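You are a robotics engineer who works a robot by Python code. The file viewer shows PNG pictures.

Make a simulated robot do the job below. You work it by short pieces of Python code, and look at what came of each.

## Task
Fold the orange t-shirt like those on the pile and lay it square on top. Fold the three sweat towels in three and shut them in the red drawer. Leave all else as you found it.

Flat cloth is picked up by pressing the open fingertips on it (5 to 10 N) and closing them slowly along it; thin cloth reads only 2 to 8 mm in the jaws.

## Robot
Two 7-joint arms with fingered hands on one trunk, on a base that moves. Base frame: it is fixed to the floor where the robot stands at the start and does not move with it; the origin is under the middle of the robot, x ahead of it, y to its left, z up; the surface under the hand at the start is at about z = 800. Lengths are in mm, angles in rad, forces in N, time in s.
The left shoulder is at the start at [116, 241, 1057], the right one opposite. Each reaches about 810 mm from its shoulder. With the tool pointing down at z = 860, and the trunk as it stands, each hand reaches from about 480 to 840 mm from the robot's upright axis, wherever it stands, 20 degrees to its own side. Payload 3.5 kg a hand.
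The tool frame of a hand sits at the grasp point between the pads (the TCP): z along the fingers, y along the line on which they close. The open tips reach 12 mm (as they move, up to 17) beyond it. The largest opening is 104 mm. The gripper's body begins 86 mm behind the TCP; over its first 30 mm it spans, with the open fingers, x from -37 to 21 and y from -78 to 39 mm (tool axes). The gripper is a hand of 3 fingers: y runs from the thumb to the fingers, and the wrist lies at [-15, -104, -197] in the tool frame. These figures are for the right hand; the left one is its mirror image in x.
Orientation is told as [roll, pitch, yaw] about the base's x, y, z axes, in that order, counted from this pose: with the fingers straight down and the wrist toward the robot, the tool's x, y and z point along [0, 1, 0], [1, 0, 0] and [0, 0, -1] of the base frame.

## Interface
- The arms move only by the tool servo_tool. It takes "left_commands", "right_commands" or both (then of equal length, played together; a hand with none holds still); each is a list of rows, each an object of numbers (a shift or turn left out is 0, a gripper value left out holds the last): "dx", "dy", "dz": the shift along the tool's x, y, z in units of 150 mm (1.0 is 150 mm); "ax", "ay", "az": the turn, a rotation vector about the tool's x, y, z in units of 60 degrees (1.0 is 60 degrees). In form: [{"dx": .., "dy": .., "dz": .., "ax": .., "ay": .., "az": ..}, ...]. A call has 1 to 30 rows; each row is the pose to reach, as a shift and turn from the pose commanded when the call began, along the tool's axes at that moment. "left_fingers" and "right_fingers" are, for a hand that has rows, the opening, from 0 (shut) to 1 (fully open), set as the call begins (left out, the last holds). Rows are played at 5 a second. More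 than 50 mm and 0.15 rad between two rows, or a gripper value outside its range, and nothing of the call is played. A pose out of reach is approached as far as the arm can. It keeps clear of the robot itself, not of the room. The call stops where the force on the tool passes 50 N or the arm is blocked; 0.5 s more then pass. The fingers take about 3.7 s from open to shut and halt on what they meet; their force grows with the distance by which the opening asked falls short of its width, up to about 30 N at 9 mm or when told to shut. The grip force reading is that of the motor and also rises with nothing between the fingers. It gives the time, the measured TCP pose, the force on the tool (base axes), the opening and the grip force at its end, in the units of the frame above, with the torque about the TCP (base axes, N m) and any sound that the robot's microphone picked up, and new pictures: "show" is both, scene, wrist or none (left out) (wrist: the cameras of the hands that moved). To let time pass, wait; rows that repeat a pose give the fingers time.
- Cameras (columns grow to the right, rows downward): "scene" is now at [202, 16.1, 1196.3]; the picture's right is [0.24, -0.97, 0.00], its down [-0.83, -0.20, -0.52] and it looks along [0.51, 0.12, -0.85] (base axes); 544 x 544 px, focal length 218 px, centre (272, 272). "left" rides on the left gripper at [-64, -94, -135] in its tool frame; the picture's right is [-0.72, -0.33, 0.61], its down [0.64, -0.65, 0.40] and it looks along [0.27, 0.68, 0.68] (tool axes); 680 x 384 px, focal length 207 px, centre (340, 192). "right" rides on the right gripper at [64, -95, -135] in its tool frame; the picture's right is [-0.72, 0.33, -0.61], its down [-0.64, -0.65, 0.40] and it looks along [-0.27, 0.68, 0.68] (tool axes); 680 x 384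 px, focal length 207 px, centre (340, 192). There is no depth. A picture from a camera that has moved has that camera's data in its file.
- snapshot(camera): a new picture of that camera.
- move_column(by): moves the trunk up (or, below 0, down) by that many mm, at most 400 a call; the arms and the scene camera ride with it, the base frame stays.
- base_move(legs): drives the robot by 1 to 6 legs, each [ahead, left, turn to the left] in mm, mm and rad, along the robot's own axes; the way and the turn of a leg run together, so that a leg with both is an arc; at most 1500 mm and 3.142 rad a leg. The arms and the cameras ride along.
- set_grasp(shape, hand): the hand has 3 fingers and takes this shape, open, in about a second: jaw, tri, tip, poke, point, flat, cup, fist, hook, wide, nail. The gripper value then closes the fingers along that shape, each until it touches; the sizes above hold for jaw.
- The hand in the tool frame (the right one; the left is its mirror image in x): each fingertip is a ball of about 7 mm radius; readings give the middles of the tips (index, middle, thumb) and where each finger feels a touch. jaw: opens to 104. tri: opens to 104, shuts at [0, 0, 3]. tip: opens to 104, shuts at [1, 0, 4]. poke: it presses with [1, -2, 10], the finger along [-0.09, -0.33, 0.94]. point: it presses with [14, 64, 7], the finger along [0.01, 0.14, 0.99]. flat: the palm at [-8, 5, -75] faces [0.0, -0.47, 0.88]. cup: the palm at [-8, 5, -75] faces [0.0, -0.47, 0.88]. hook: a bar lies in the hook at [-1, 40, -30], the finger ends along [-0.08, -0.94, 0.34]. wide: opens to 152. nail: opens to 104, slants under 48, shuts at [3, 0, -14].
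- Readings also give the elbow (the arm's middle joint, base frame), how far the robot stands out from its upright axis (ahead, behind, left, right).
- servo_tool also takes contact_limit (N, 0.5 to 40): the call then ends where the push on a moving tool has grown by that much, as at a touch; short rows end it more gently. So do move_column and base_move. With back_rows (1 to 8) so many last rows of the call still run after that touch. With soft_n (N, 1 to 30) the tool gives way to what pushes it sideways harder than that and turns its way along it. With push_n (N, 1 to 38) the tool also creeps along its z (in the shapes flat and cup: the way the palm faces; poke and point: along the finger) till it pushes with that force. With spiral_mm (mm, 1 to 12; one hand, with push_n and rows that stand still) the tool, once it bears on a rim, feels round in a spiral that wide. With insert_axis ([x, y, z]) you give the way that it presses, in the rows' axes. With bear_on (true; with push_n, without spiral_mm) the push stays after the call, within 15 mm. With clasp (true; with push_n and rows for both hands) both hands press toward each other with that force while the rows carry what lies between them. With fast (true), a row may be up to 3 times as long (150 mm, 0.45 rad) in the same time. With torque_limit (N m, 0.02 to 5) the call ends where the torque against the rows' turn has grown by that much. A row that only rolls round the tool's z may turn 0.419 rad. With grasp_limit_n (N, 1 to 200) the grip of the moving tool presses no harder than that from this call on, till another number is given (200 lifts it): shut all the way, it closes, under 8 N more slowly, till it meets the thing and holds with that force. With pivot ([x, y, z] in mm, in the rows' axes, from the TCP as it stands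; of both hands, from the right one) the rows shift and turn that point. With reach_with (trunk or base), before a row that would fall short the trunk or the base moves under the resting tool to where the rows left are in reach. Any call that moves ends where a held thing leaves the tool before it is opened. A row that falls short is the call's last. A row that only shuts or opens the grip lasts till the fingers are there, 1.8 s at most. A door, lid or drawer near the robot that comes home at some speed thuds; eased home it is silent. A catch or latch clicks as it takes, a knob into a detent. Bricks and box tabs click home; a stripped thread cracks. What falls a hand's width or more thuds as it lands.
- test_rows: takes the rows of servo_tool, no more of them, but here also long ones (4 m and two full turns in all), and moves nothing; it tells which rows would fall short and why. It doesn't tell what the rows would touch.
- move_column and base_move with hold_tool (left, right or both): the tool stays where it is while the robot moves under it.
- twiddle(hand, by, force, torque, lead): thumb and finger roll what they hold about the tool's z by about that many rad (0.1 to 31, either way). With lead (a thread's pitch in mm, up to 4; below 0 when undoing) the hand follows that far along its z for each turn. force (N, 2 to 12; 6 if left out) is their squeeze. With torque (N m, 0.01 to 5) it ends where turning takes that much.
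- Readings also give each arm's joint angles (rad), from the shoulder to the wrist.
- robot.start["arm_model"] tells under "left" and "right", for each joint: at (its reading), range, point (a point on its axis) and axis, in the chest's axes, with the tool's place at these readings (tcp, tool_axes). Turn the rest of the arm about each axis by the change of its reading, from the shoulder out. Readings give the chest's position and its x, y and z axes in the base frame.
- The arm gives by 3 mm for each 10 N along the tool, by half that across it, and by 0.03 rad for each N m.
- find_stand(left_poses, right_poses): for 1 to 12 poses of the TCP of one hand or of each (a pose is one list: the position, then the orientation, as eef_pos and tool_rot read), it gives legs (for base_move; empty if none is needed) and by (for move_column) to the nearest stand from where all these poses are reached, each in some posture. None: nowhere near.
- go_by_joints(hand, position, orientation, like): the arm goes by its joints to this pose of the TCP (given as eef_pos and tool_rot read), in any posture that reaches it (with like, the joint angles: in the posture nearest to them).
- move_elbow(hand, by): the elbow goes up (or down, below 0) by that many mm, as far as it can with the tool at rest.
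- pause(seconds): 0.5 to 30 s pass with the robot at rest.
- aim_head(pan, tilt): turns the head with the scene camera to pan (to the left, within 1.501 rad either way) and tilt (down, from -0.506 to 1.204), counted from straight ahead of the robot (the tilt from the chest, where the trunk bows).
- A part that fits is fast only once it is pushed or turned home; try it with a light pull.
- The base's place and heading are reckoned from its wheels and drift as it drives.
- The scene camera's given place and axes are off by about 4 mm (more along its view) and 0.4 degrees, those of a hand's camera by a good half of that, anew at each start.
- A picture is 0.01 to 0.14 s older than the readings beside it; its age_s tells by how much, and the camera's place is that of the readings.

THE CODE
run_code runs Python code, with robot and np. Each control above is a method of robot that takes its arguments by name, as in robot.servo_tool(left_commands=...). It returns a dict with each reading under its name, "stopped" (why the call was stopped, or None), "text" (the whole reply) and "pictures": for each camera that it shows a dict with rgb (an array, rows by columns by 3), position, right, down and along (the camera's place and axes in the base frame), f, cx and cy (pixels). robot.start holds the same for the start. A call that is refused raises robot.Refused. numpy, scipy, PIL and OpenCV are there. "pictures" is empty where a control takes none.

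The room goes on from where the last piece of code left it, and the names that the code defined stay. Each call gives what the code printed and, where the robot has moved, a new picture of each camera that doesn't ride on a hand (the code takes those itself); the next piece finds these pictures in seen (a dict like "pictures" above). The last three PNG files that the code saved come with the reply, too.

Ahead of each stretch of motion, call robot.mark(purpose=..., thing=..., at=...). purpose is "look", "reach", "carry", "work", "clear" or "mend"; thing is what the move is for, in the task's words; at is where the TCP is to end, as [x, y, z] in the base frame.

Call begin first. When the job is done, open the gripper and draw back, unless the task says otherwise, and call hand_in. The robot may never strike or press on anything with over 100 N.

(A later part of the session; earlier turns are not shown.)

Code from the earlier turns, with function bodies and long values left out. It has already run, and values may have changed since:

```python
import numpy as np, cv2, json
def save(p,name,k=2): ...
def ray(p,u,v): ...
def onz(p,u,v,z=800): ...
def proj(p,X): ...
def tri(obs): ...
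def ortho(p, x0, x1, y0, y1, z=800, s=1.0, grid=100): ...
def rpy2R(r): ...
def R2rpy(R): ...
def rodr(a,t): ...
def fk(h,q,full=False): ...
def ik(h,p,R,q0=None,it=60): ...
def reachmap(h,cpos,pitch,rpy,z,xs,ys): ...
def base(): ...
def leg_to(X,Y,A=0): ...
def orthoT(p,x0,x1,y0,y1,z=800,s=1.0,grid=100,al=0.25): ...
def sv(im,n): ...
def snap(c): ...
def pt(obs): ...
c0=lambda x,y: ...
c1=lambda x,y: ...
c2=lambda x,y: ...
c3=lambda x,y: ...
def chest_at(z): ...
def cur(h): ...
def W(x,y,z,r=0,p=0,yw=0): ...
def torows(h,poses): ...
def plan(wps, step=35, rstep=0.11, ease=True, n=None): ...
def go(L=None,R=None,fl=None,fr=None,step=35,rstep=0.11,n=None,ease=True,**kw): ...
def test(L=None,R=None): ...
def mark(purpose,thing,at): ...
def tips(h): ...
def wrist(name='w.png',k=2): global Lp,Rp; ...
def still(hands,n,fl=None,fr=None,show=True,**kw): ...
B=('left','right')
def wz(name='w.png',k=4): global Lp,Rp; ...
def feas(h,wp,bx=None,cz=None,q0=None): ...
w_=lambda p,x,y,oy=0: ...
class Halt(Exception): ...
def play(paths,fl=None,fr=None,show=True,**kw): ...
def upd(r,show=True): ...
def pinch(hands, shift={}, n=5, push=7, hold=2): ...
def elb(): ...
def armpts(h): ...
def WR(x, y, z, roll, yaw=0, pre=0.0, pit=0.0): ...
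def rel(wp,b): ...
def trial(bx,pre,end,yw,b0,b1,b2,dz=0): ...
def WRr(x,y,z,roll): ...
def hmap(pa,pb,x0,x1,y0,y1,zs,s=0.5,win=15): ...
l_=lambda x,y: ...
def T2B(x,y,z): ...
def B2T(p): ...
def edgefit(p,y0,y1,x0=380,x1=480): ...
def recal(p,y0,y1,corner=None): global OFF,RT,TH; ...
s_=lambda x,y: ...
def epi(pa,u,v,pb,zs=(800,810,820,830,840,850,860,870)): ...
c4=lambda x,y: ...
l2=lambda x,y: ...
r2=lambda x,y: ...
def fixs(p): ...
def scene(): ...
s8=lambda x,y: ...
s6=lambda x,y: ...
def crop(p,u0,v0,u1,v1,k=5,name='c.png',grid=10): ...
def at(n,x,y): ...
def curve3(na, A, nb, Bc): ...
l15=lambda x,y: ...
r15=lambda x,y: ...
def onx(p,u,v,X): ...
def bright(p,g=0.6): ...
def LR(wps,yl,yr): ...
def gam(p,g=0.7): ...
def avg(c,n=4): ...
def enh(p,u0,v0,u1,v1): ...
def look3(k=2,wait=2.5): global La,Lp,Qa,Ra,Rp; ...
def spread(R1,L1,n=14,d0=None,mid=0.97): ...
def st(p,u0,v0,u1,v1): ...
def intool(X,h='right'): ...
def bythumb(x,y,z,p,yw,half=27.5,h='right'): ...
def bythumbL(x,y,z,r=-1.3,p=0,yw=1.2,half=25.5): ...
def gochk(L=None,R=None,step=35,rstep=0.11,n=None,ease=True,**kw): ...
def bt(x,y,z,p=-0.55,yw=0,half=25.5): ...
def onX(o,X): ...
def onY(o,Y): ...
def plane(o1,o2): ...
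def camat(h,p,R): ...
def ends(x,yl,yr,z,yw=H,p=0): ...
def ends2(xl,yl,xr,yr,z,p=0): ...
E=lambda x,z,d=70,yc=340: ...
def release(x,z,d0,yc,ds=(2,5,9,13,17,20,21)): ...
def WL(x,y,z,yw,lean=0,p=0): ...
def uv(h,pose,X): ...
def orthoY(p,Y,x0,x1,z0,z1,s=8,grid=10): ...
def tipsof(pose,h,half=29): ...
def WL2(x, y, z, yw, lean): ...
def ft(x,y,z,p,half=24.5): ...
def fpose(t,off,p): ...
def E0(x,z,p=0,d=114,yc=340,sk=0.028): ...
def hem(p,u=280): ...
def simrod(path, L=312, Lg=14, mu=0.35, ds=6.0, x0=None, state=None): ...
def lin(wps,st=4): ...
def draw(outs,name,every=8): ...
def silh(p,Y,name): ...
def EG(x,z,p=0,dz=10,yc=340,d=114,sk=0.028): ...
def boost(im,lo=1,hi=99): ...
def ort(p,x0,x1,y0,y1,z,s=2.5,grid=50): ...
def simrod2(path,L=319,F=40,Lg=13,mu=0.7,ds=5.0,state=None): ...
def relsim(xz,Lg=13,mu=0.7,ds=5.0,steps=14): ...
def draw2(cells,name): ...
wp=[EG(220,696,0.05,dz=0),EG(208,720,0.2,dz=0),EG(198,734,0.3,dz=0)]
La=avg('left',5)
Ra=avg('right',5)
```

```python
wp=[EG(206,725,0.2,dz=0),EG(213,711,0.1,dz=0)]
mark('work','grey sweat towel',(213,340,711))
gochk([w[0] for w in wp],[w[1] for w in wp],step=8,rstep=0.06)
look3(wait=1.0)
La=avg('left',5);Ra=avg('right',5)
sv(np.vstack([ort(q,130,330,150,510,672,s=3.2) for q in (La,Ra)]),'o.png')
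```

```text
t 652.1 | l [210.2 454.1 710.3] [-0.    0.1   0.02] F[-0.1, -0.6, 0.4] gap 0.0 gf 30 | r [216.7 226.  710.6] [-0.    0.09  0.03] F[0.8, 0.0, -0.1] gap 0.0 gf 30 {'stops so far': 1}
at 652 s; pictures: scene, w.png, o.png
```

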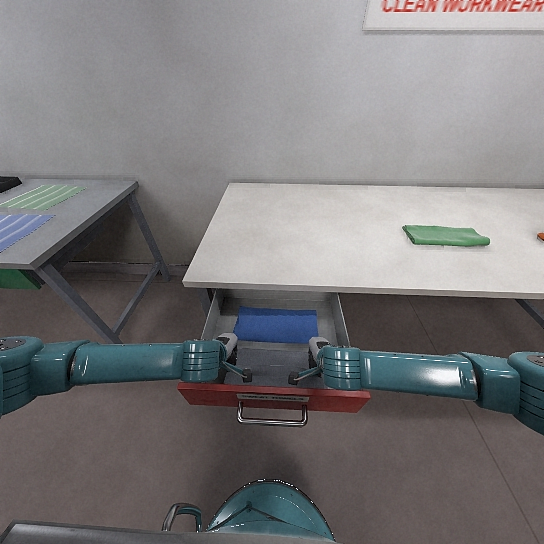

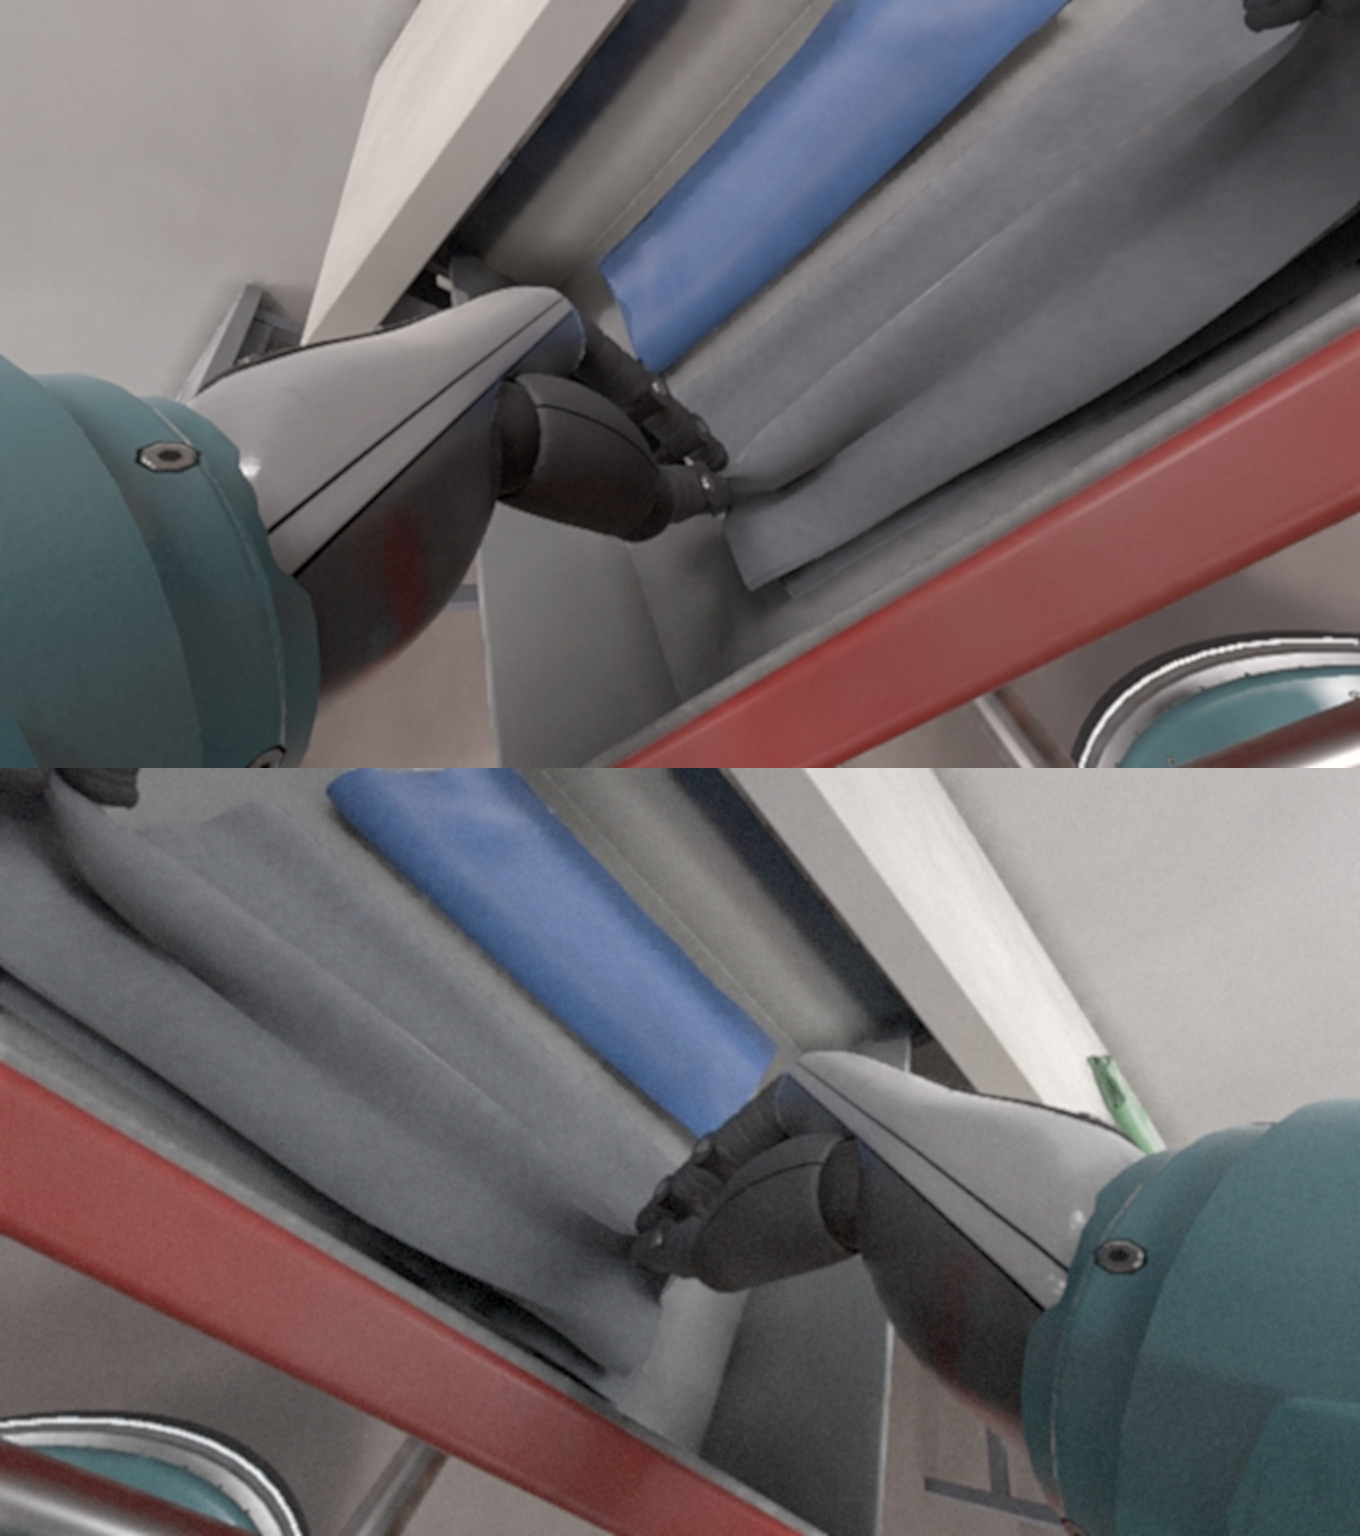

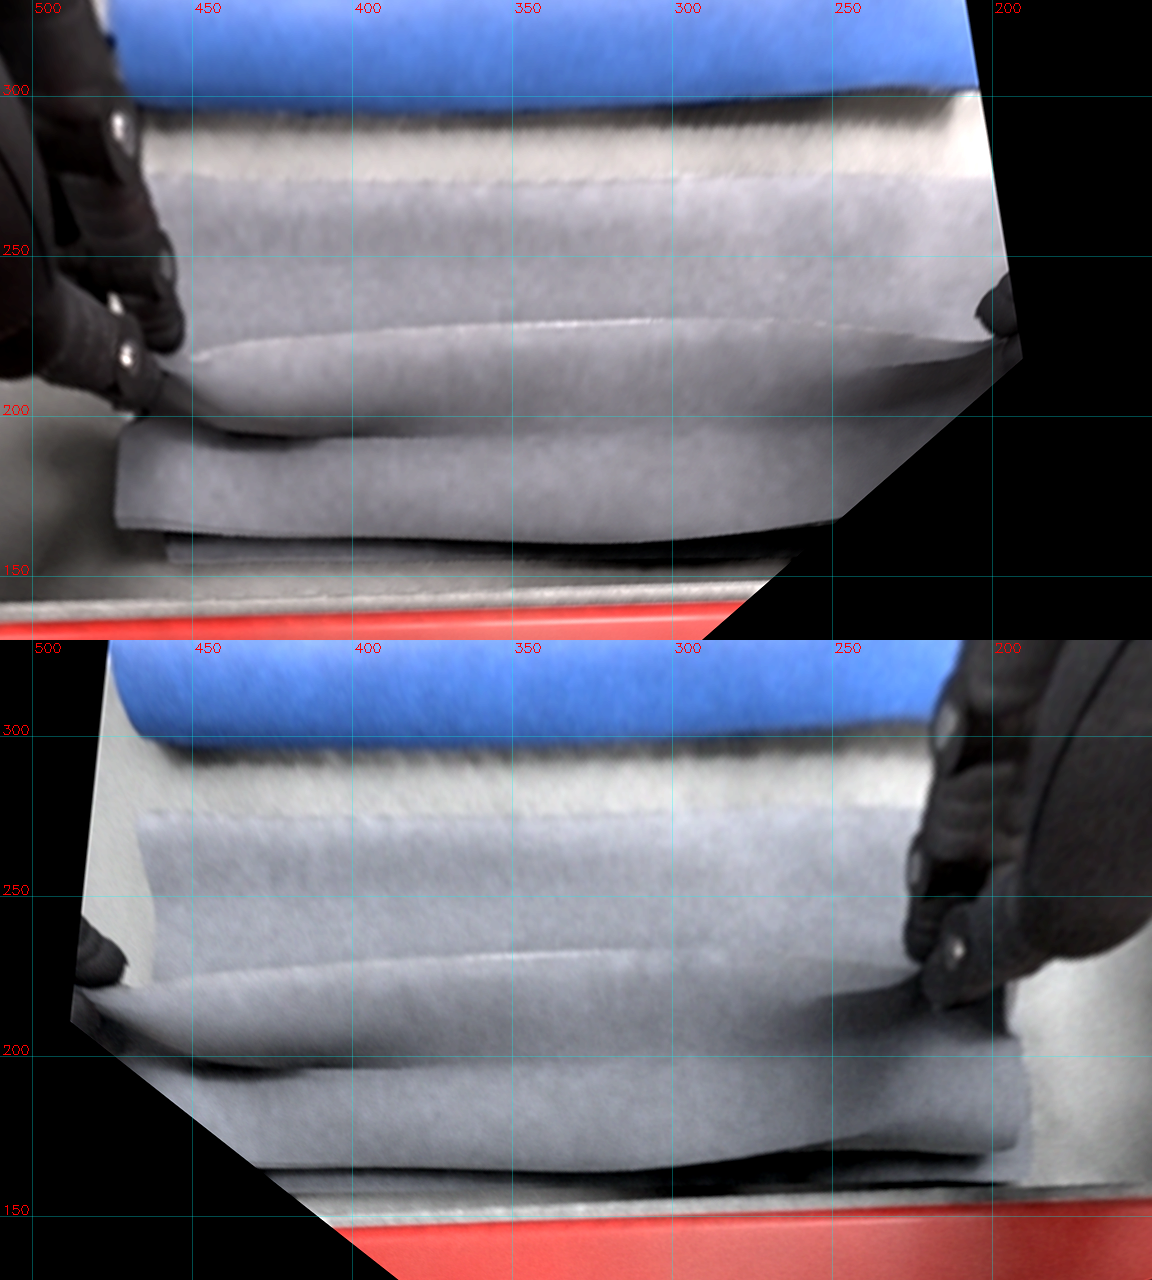

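```python
wp=[EG(211,703,0.08,dz=0,d=115,yc=339),EG(206,694,0.04,dz=0,d=117,yc=337),EG(203,686,0.0,dz=0,d=118,yc=336)]
mark('work','grey sweat towel',(203,336,686))
gochk([w[0] for w in wp],[w[1] for w in wp],step=6,rstep=0.05,contact_limit=5)
look3(wait=1.0)
La=avg('left',5);Ra=avg('right',5)
sv(np.vstack([ort(q,130,330,150,510,672,s=3.2) for q in (La,Ra)]),'o.png')
```

```text
t 653.9 | l [199.1 453.3 687.7] [0.   0.   0.02] F[-0.7, -1.6, 3.3] gap 0.0 gf 30 | r [206.4 218.8 687.2] [0.01 0.   0.03] F[1.2, 1.7, 2.2] gap 0.0 gf 30 {'stops so far': 1}
at 654 s; pictures: scene, w.png, o.png
```

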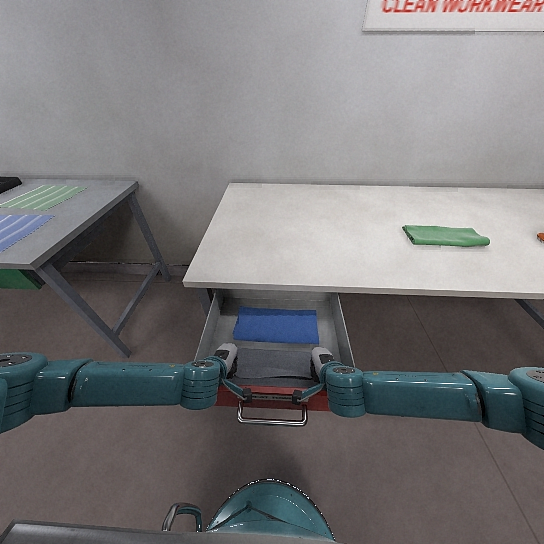

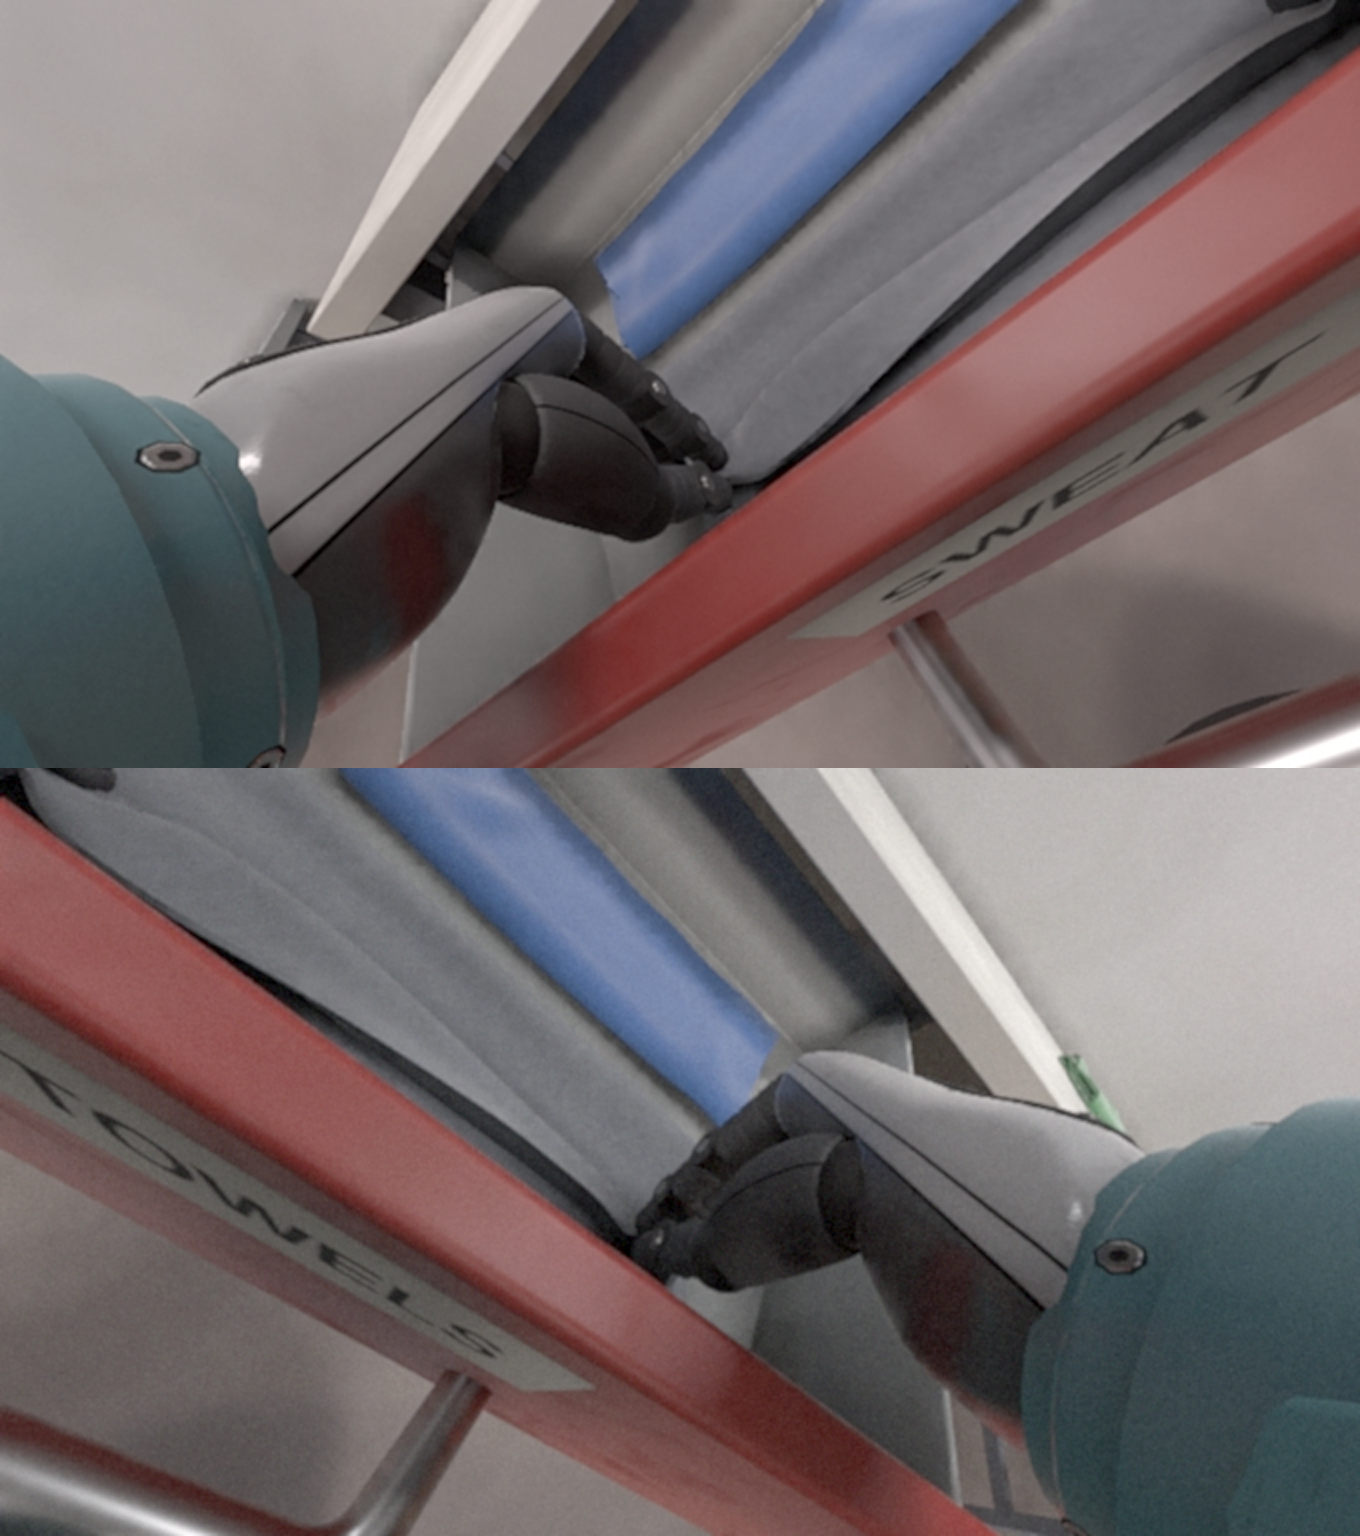

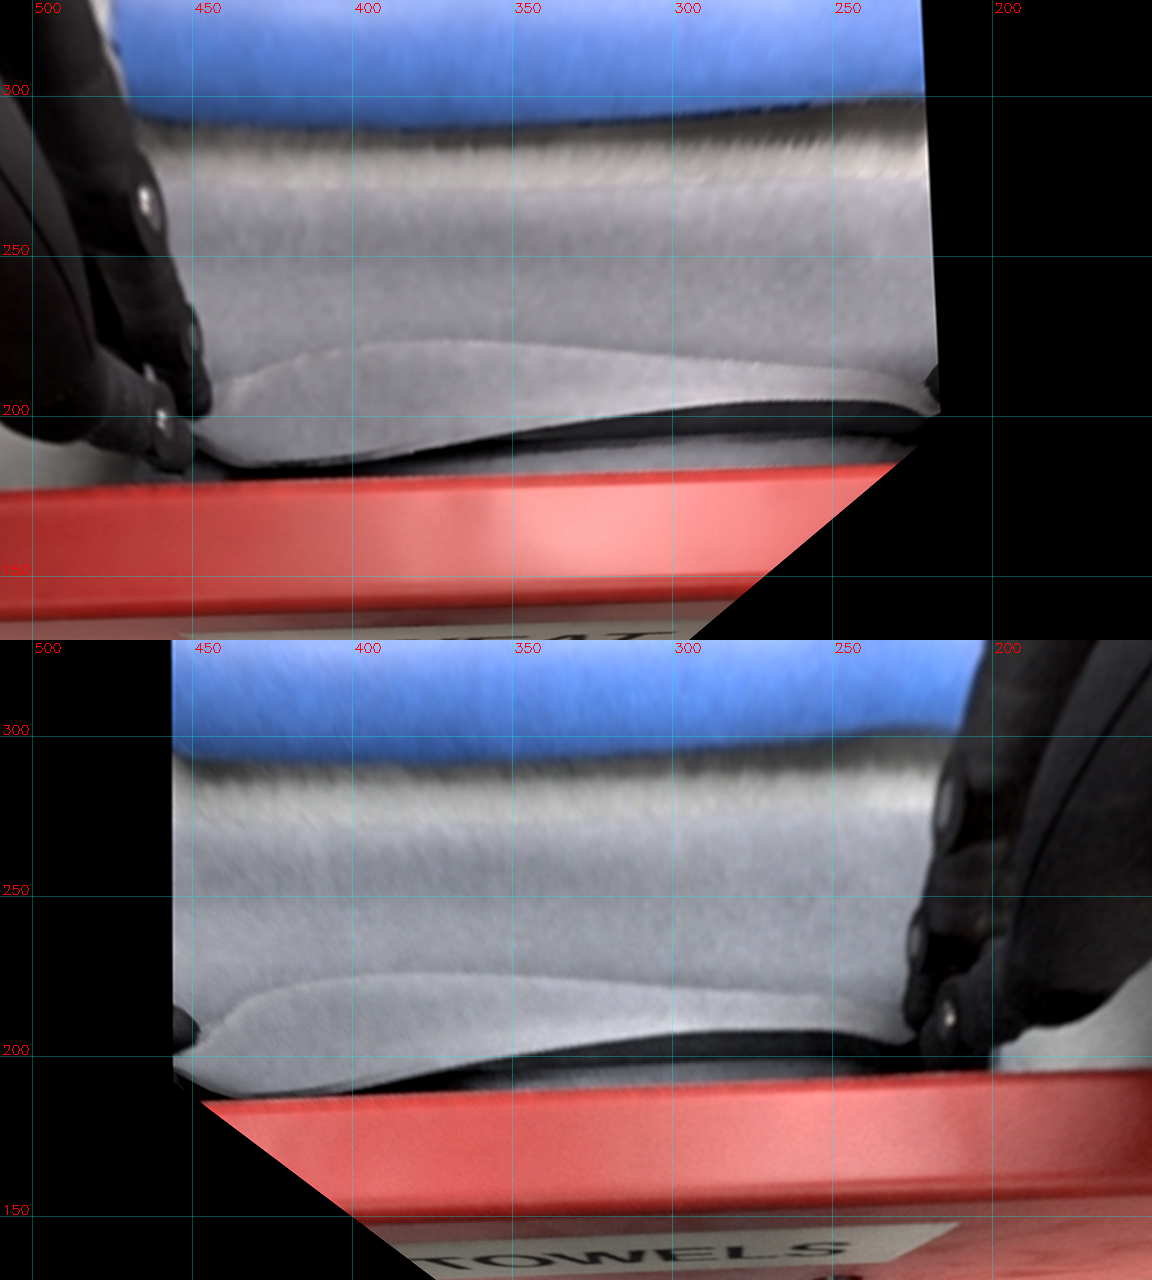

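```python
def spread(hands,op,op0=0.0,push=4,extra=1,dy={}):
    tot=(op-op0)*104/2;P={}
    ds=[];s=0
    for i in range(30):
        s=min(tot,s+(2 if i==0 else 3.5));ds.append(s)
        if s>=tot:break
    ds+=[tot]*extra
    for h in hands:
        p,R=cur(h);u=R[:,1].copy();u[2]=0;u/=np.linalg.norm(u)
        P[h]=[(p+u*s+np.array([0,dy.get(h,0)*s/tot,0]),R) for s in ds]
    return play(P,fl=op,fr=op,push_n=push)
mark('work','grey sweat towel',(218,336,684))
spread(B,0.3,push=3)
mark('clear','grey sweat towel',(216,336,715))
l,r=EG(216,715,0.15,dz=0,d=118,yc=336)
gochk([l],[r],step=12)
look3(wait=1.0)
La=avg('left',5);Ra=avg('right',5)
sv(np.vstack([ort(q,130,330,150,510,672,s=3.2) for q in (La,Ra)]),'o.png')
```

```text
t 655.6 | l [214.9 454.5 684.1] [0.   0.   0.02] F[-0.6, -0.5, 0.6] gap 26.5 gf 3 | r [221.9 218.8 684. ] [0.   0.   0.03] F[0.2, 0.5, 0.2] gap 32.7 gf 0 {'stops so far': 1}
t 656.8 | STOPPED: stopped in row 4 (left hand): the held thing left the tool; the commanded pose is now the measured one | l [212.8 454.4 706.4] [-0.    0.11  0.03] F[0.0, -0.3, 0.0] gap 28.5 gf 0 | r [219.7 218.1 706.6] [0.   0.11 0.03] F[0.8, 0.0, -0.8] gap 32.7 gf 0 {'stops so far': 1, 'stopped in row 4 (left hand)': 'the held thing left the tool; the commanded pose is now the measured one'}
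Traceback (most recent call last):
  File "code282", line 16, in <module>
    gochk([l],[r],step=12)
    ~~~~~^^^^^^^^^^^^^^^^^
  File "code160", line 9, in gochk
    return play(P,**kw)
  File "code23", line 12, in play
    if bad and not kw.get('contact_limit'): raise Halt(str(r['stopped']))
                                            ^^^^^^^^^^^^^^^^^^^^^^^^^^^^^
Halt: stopped in row 4 (left hand): the held thing left the tool; the commanded pose is now the measured one
at 657 s; pictures: scene
```

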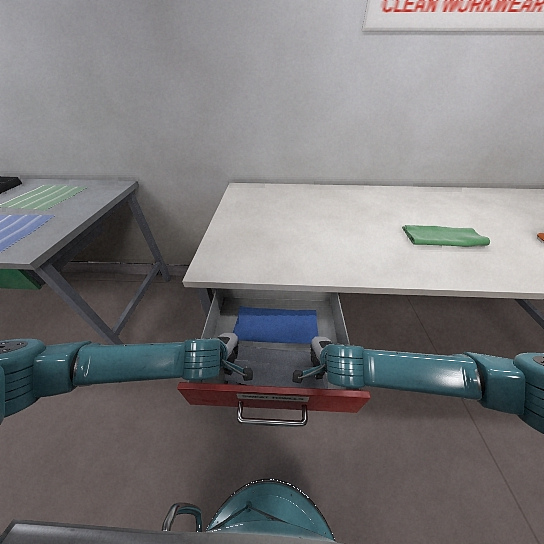

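```python
look3(wait=0.5)
La=avg('left',6);Ra=avg('right',6)
sv(np.vstack([ort(q,130,330,150,510,672,s=3.2) for q in (La,Ra)]),'o.png')
```

```text
at 657 s; pictures: w.png, o.png
```

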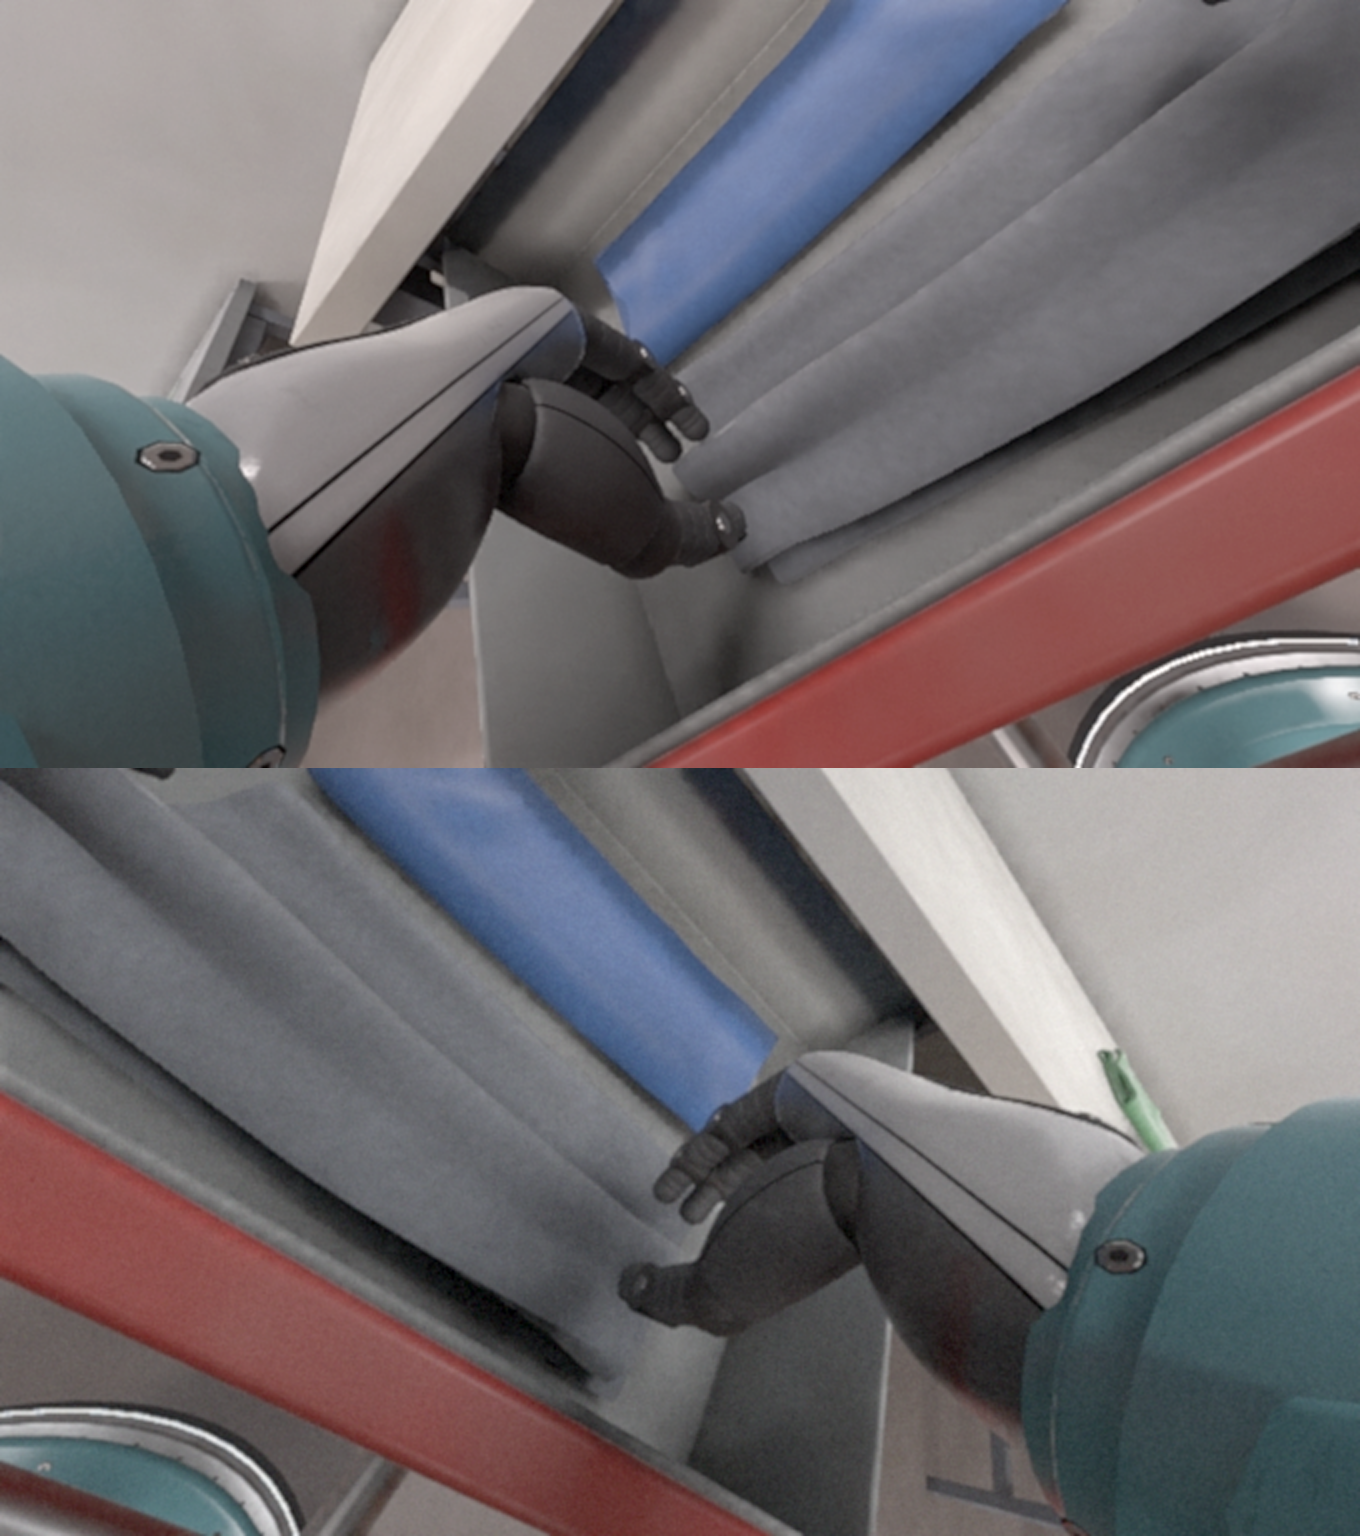

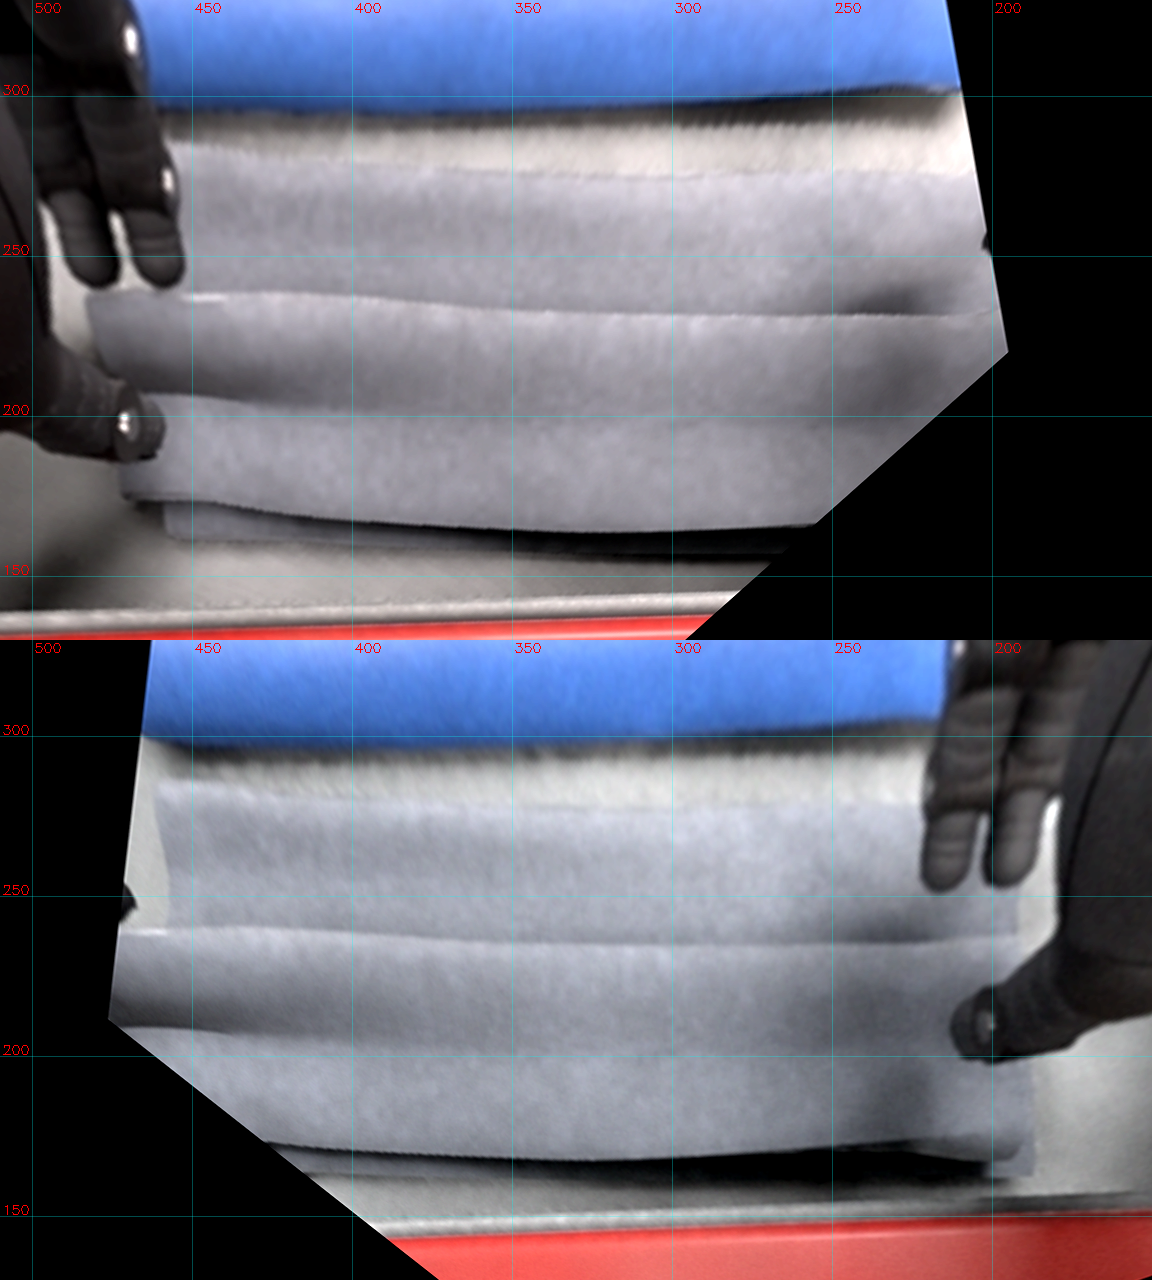

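```python
La=avg('left',10);Ra=avg('right',10);Qa=avg('scene',8)
crop(st(La,345,190,440,280),315,170,445,300,k=9,name='c0.png')
crop(st(Ra,230,190,320,280),240,180,370,320,k=9,name='c1.png')
crop(st(Ra,0,10,160,110),0,0,180,130,k=7,name='c2.png')
```

```text
at 657 s; pictures: c0.png, c1.png, c2.png
```

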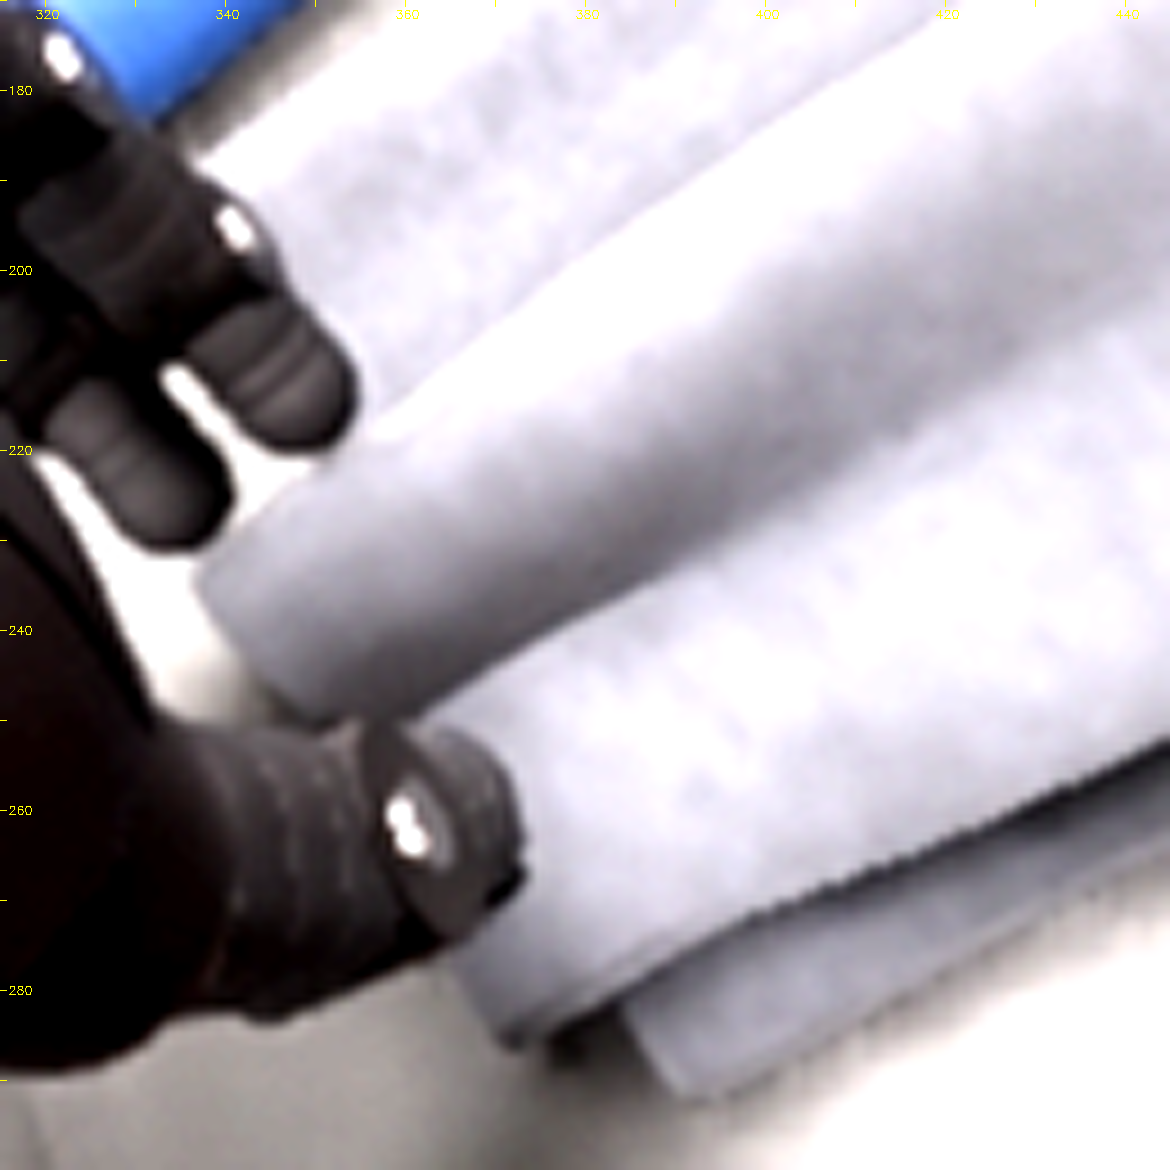

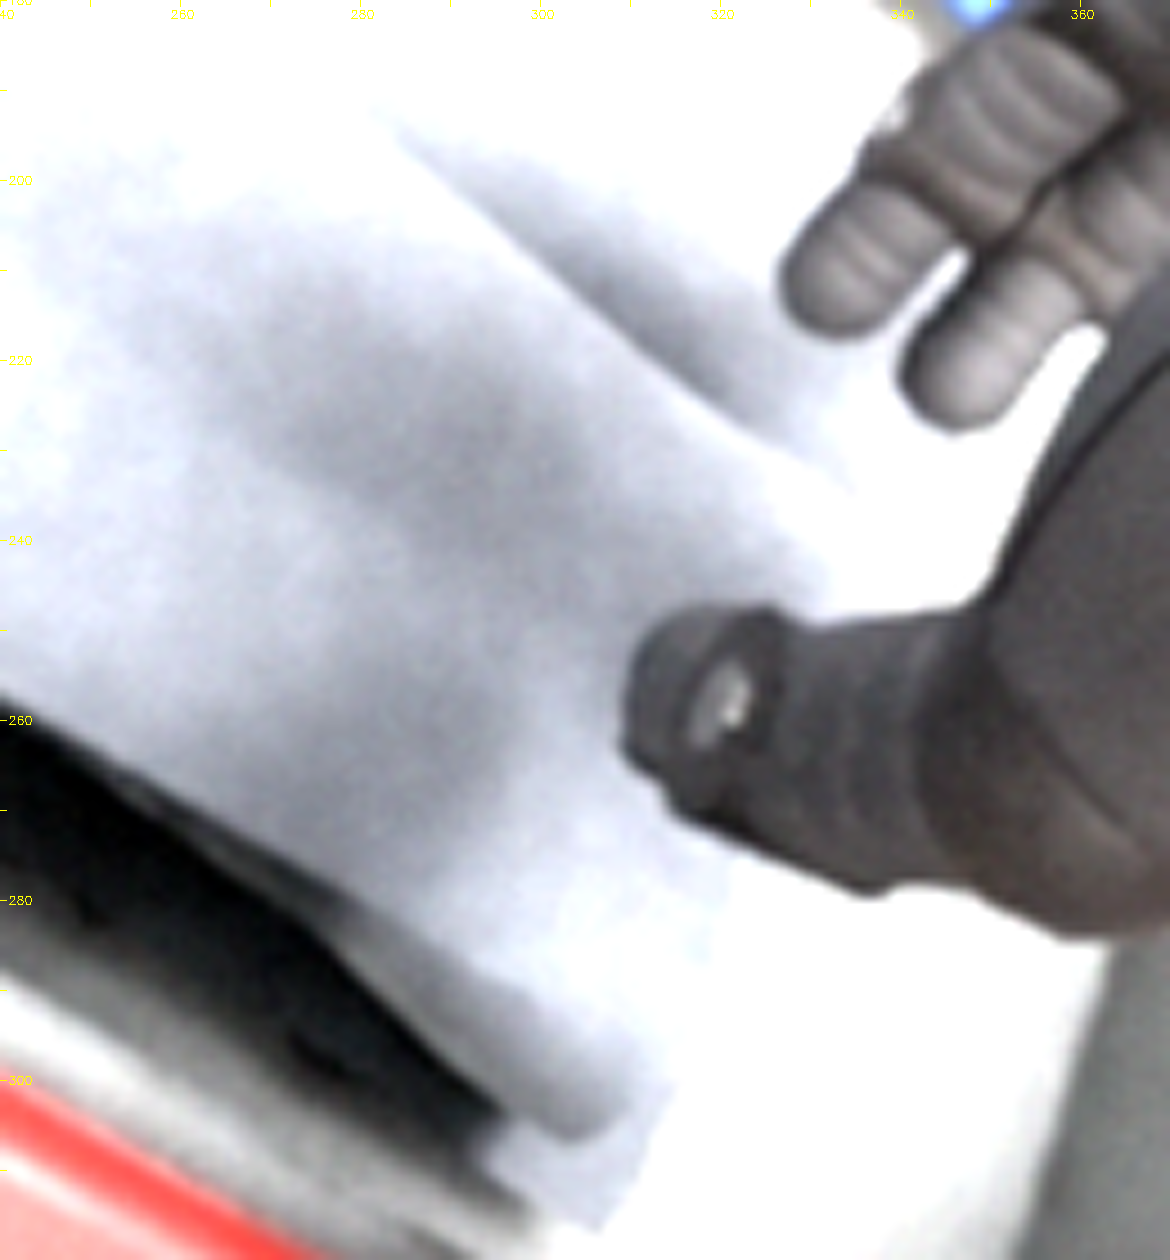

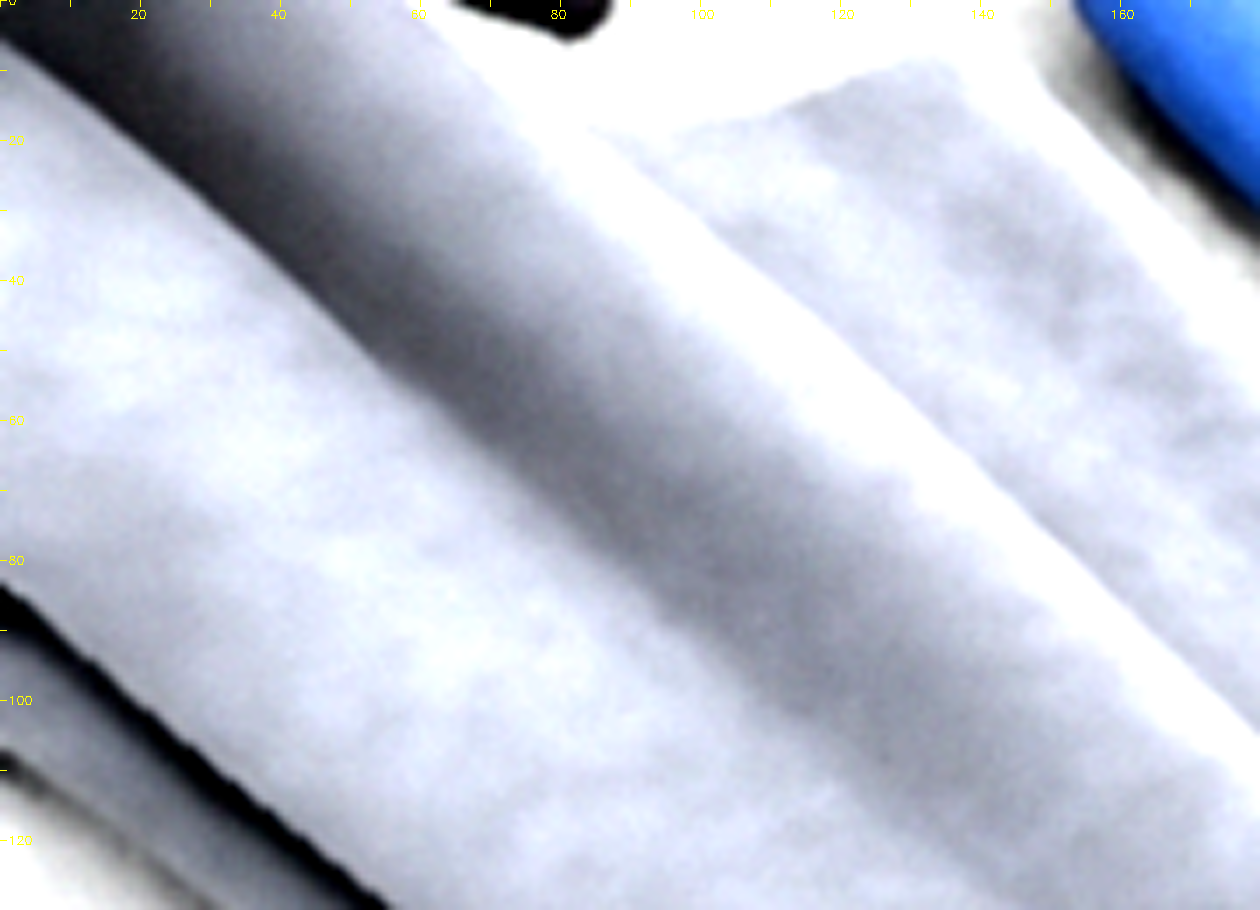

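```python
mark('mend','grey sweat towel',(250,328,682))
gochk([W(234,440,702,0,0.25,0.02),W(238,438,690,0,0.3,0.02)],[W(234,216,702,0,0.25,0.02),W(238,215,690,0,0.3,0.02)],step=12)
still(B,5,push_n=4)
print(tips('left').round(0),tips('right').round(0))
P={}
for h,d in(('left',14),('right',21)):
    p,R=cur(h);P[h]=[(p+np.array([d*f,0,0]),R) for f in (0.15,0.45,0.75,1,1)]
play(P,push_n=4)
mark('mend','grey sweat towel',(200,328,712))
pl,pr=cur('left')[0],cur('right')[0]
gochk([W(pl[0]-3,438,708,0,0.25,0.02),W(204,438,714,0,0.2,0.02)],[W(pr[0]-3,215,708,0,0.25,0.02),W(208,215,714,0,0.2,0.02)],step=16,fl=0.26,fr=0.26)
look3(wait=0.5)
La=avg('left',6);Ra=avg('right',6)
sv(np.vstack([ort(q,130,330,150,510,672,s=3.2) for q in (La,Ra)]),'o.png')
```

```text
t 658.4 | l [237.7 437.7 689.8] [-0.    0.3   0.02] F[-0.6, -0.2, 1.4] gap 29.2 gf 0 | r [237.8 215.1 690.3] [0.   0.3  0.02] F[1.5, -0.1, 0.2] gap 32.7 gf 0 {'stops so far': 1}
t 659.7 | l [236.5 437.7 686.5] [-0.    0.3   0.02] F[-0.1, -0.6, 1.1] gap 29.2 gf 0 | r [236.2 214.9 683.1] [0.   0.29 0.02] F[1.7, -0.4, 0.1] gap 32.7 gf 0 {'stops so far': 1}
[[257. 432. 676.]
 [257. 449. 676.]
 [213. 436. 690.]] [[257. 221. 672.]
 [258. 204. 673.]
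 [213. 214. 687.]]
t 661.1 | l [249.7 438.  681.7] [-0.    0.3   0.02] F[-0.4, -0.3, 1.2] gap 29.2 gf 0 | r [255.3 215.2 677.9] [0.   0.29 0.02] F[0.4, 0.4, 2.5] gap 31.5 gf 0 {'stops so far': 1}
t 662.1 | STOPPED: stopped in row 4 (left hand): the held thing left the tool; the commanded pose is now the measured one | l [246.  438.  707.5] [0.   0.25 0.01] F[0.4, -0.8, 0.7] gap 24.2 gf 0 | r [251.3 214.8 706.6] [-0.    0.25  0.02] F[1.4, -0.2, -1.1] gap 25.1 gf 0 {'stops so far': 1, 'stopped in row 4 (left hand)': 'the held thing left the tool; the commanded pose is now the measured one'}
Traceback (most recent call last):
  File "code285", line 11, in <module>
    gochk([W(pl[0]-3,438,708,0,0.25,0.02),W(204,438,714,0,0.2,0.02)],[W(pr[0]-3,215,708,0,0.25,0.02),W(208,215,714,0,0.2,0.02)],step=16,fl=0.26,fr=0.26)
    ~~~~~^^^^^^^^^^^^^^^^^^^^^^^^^^^^^^^^^^^^^^^^^^^^^^^^^^^^^^^^^^^^^^^^^^^^^^^^^^^^^^^^^^^^^^^^^^^^^^^^^^^^^^^^^^^^^^^^^^^^^^^^^^^^^^^^^^^^^^^^^^^^^^^
  File "code160", line 9, in gochk
    return play(P,**kw)
  File "code23", line 12, in play
    if bad and not kw.get('contact_limit'): raise Halt(str(r['stopped']))
                                            ^^^^^^^^^^^^^^^^^^^^^^^^^^^^^
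Halt: stopped in row 4 (left hand): the held thing left the tool; the commanded pose is now the measured one
at 662 s; pictures: scene
```

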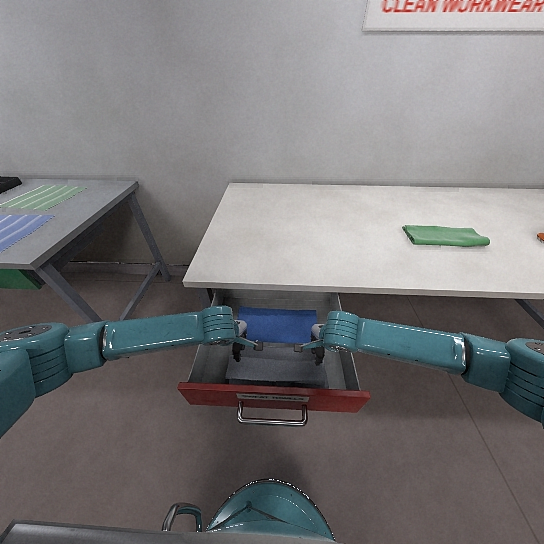

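```python
look3(wait=0.5)
La=avg('left',6);Ra=avg('right',6)
sv(np.vstack([ort(q,130,330,150,510,672,s=3.2) for q in (La,Ra)]),'o.png')
```

```text
at 662 s; pictures: w.png, o.png
```

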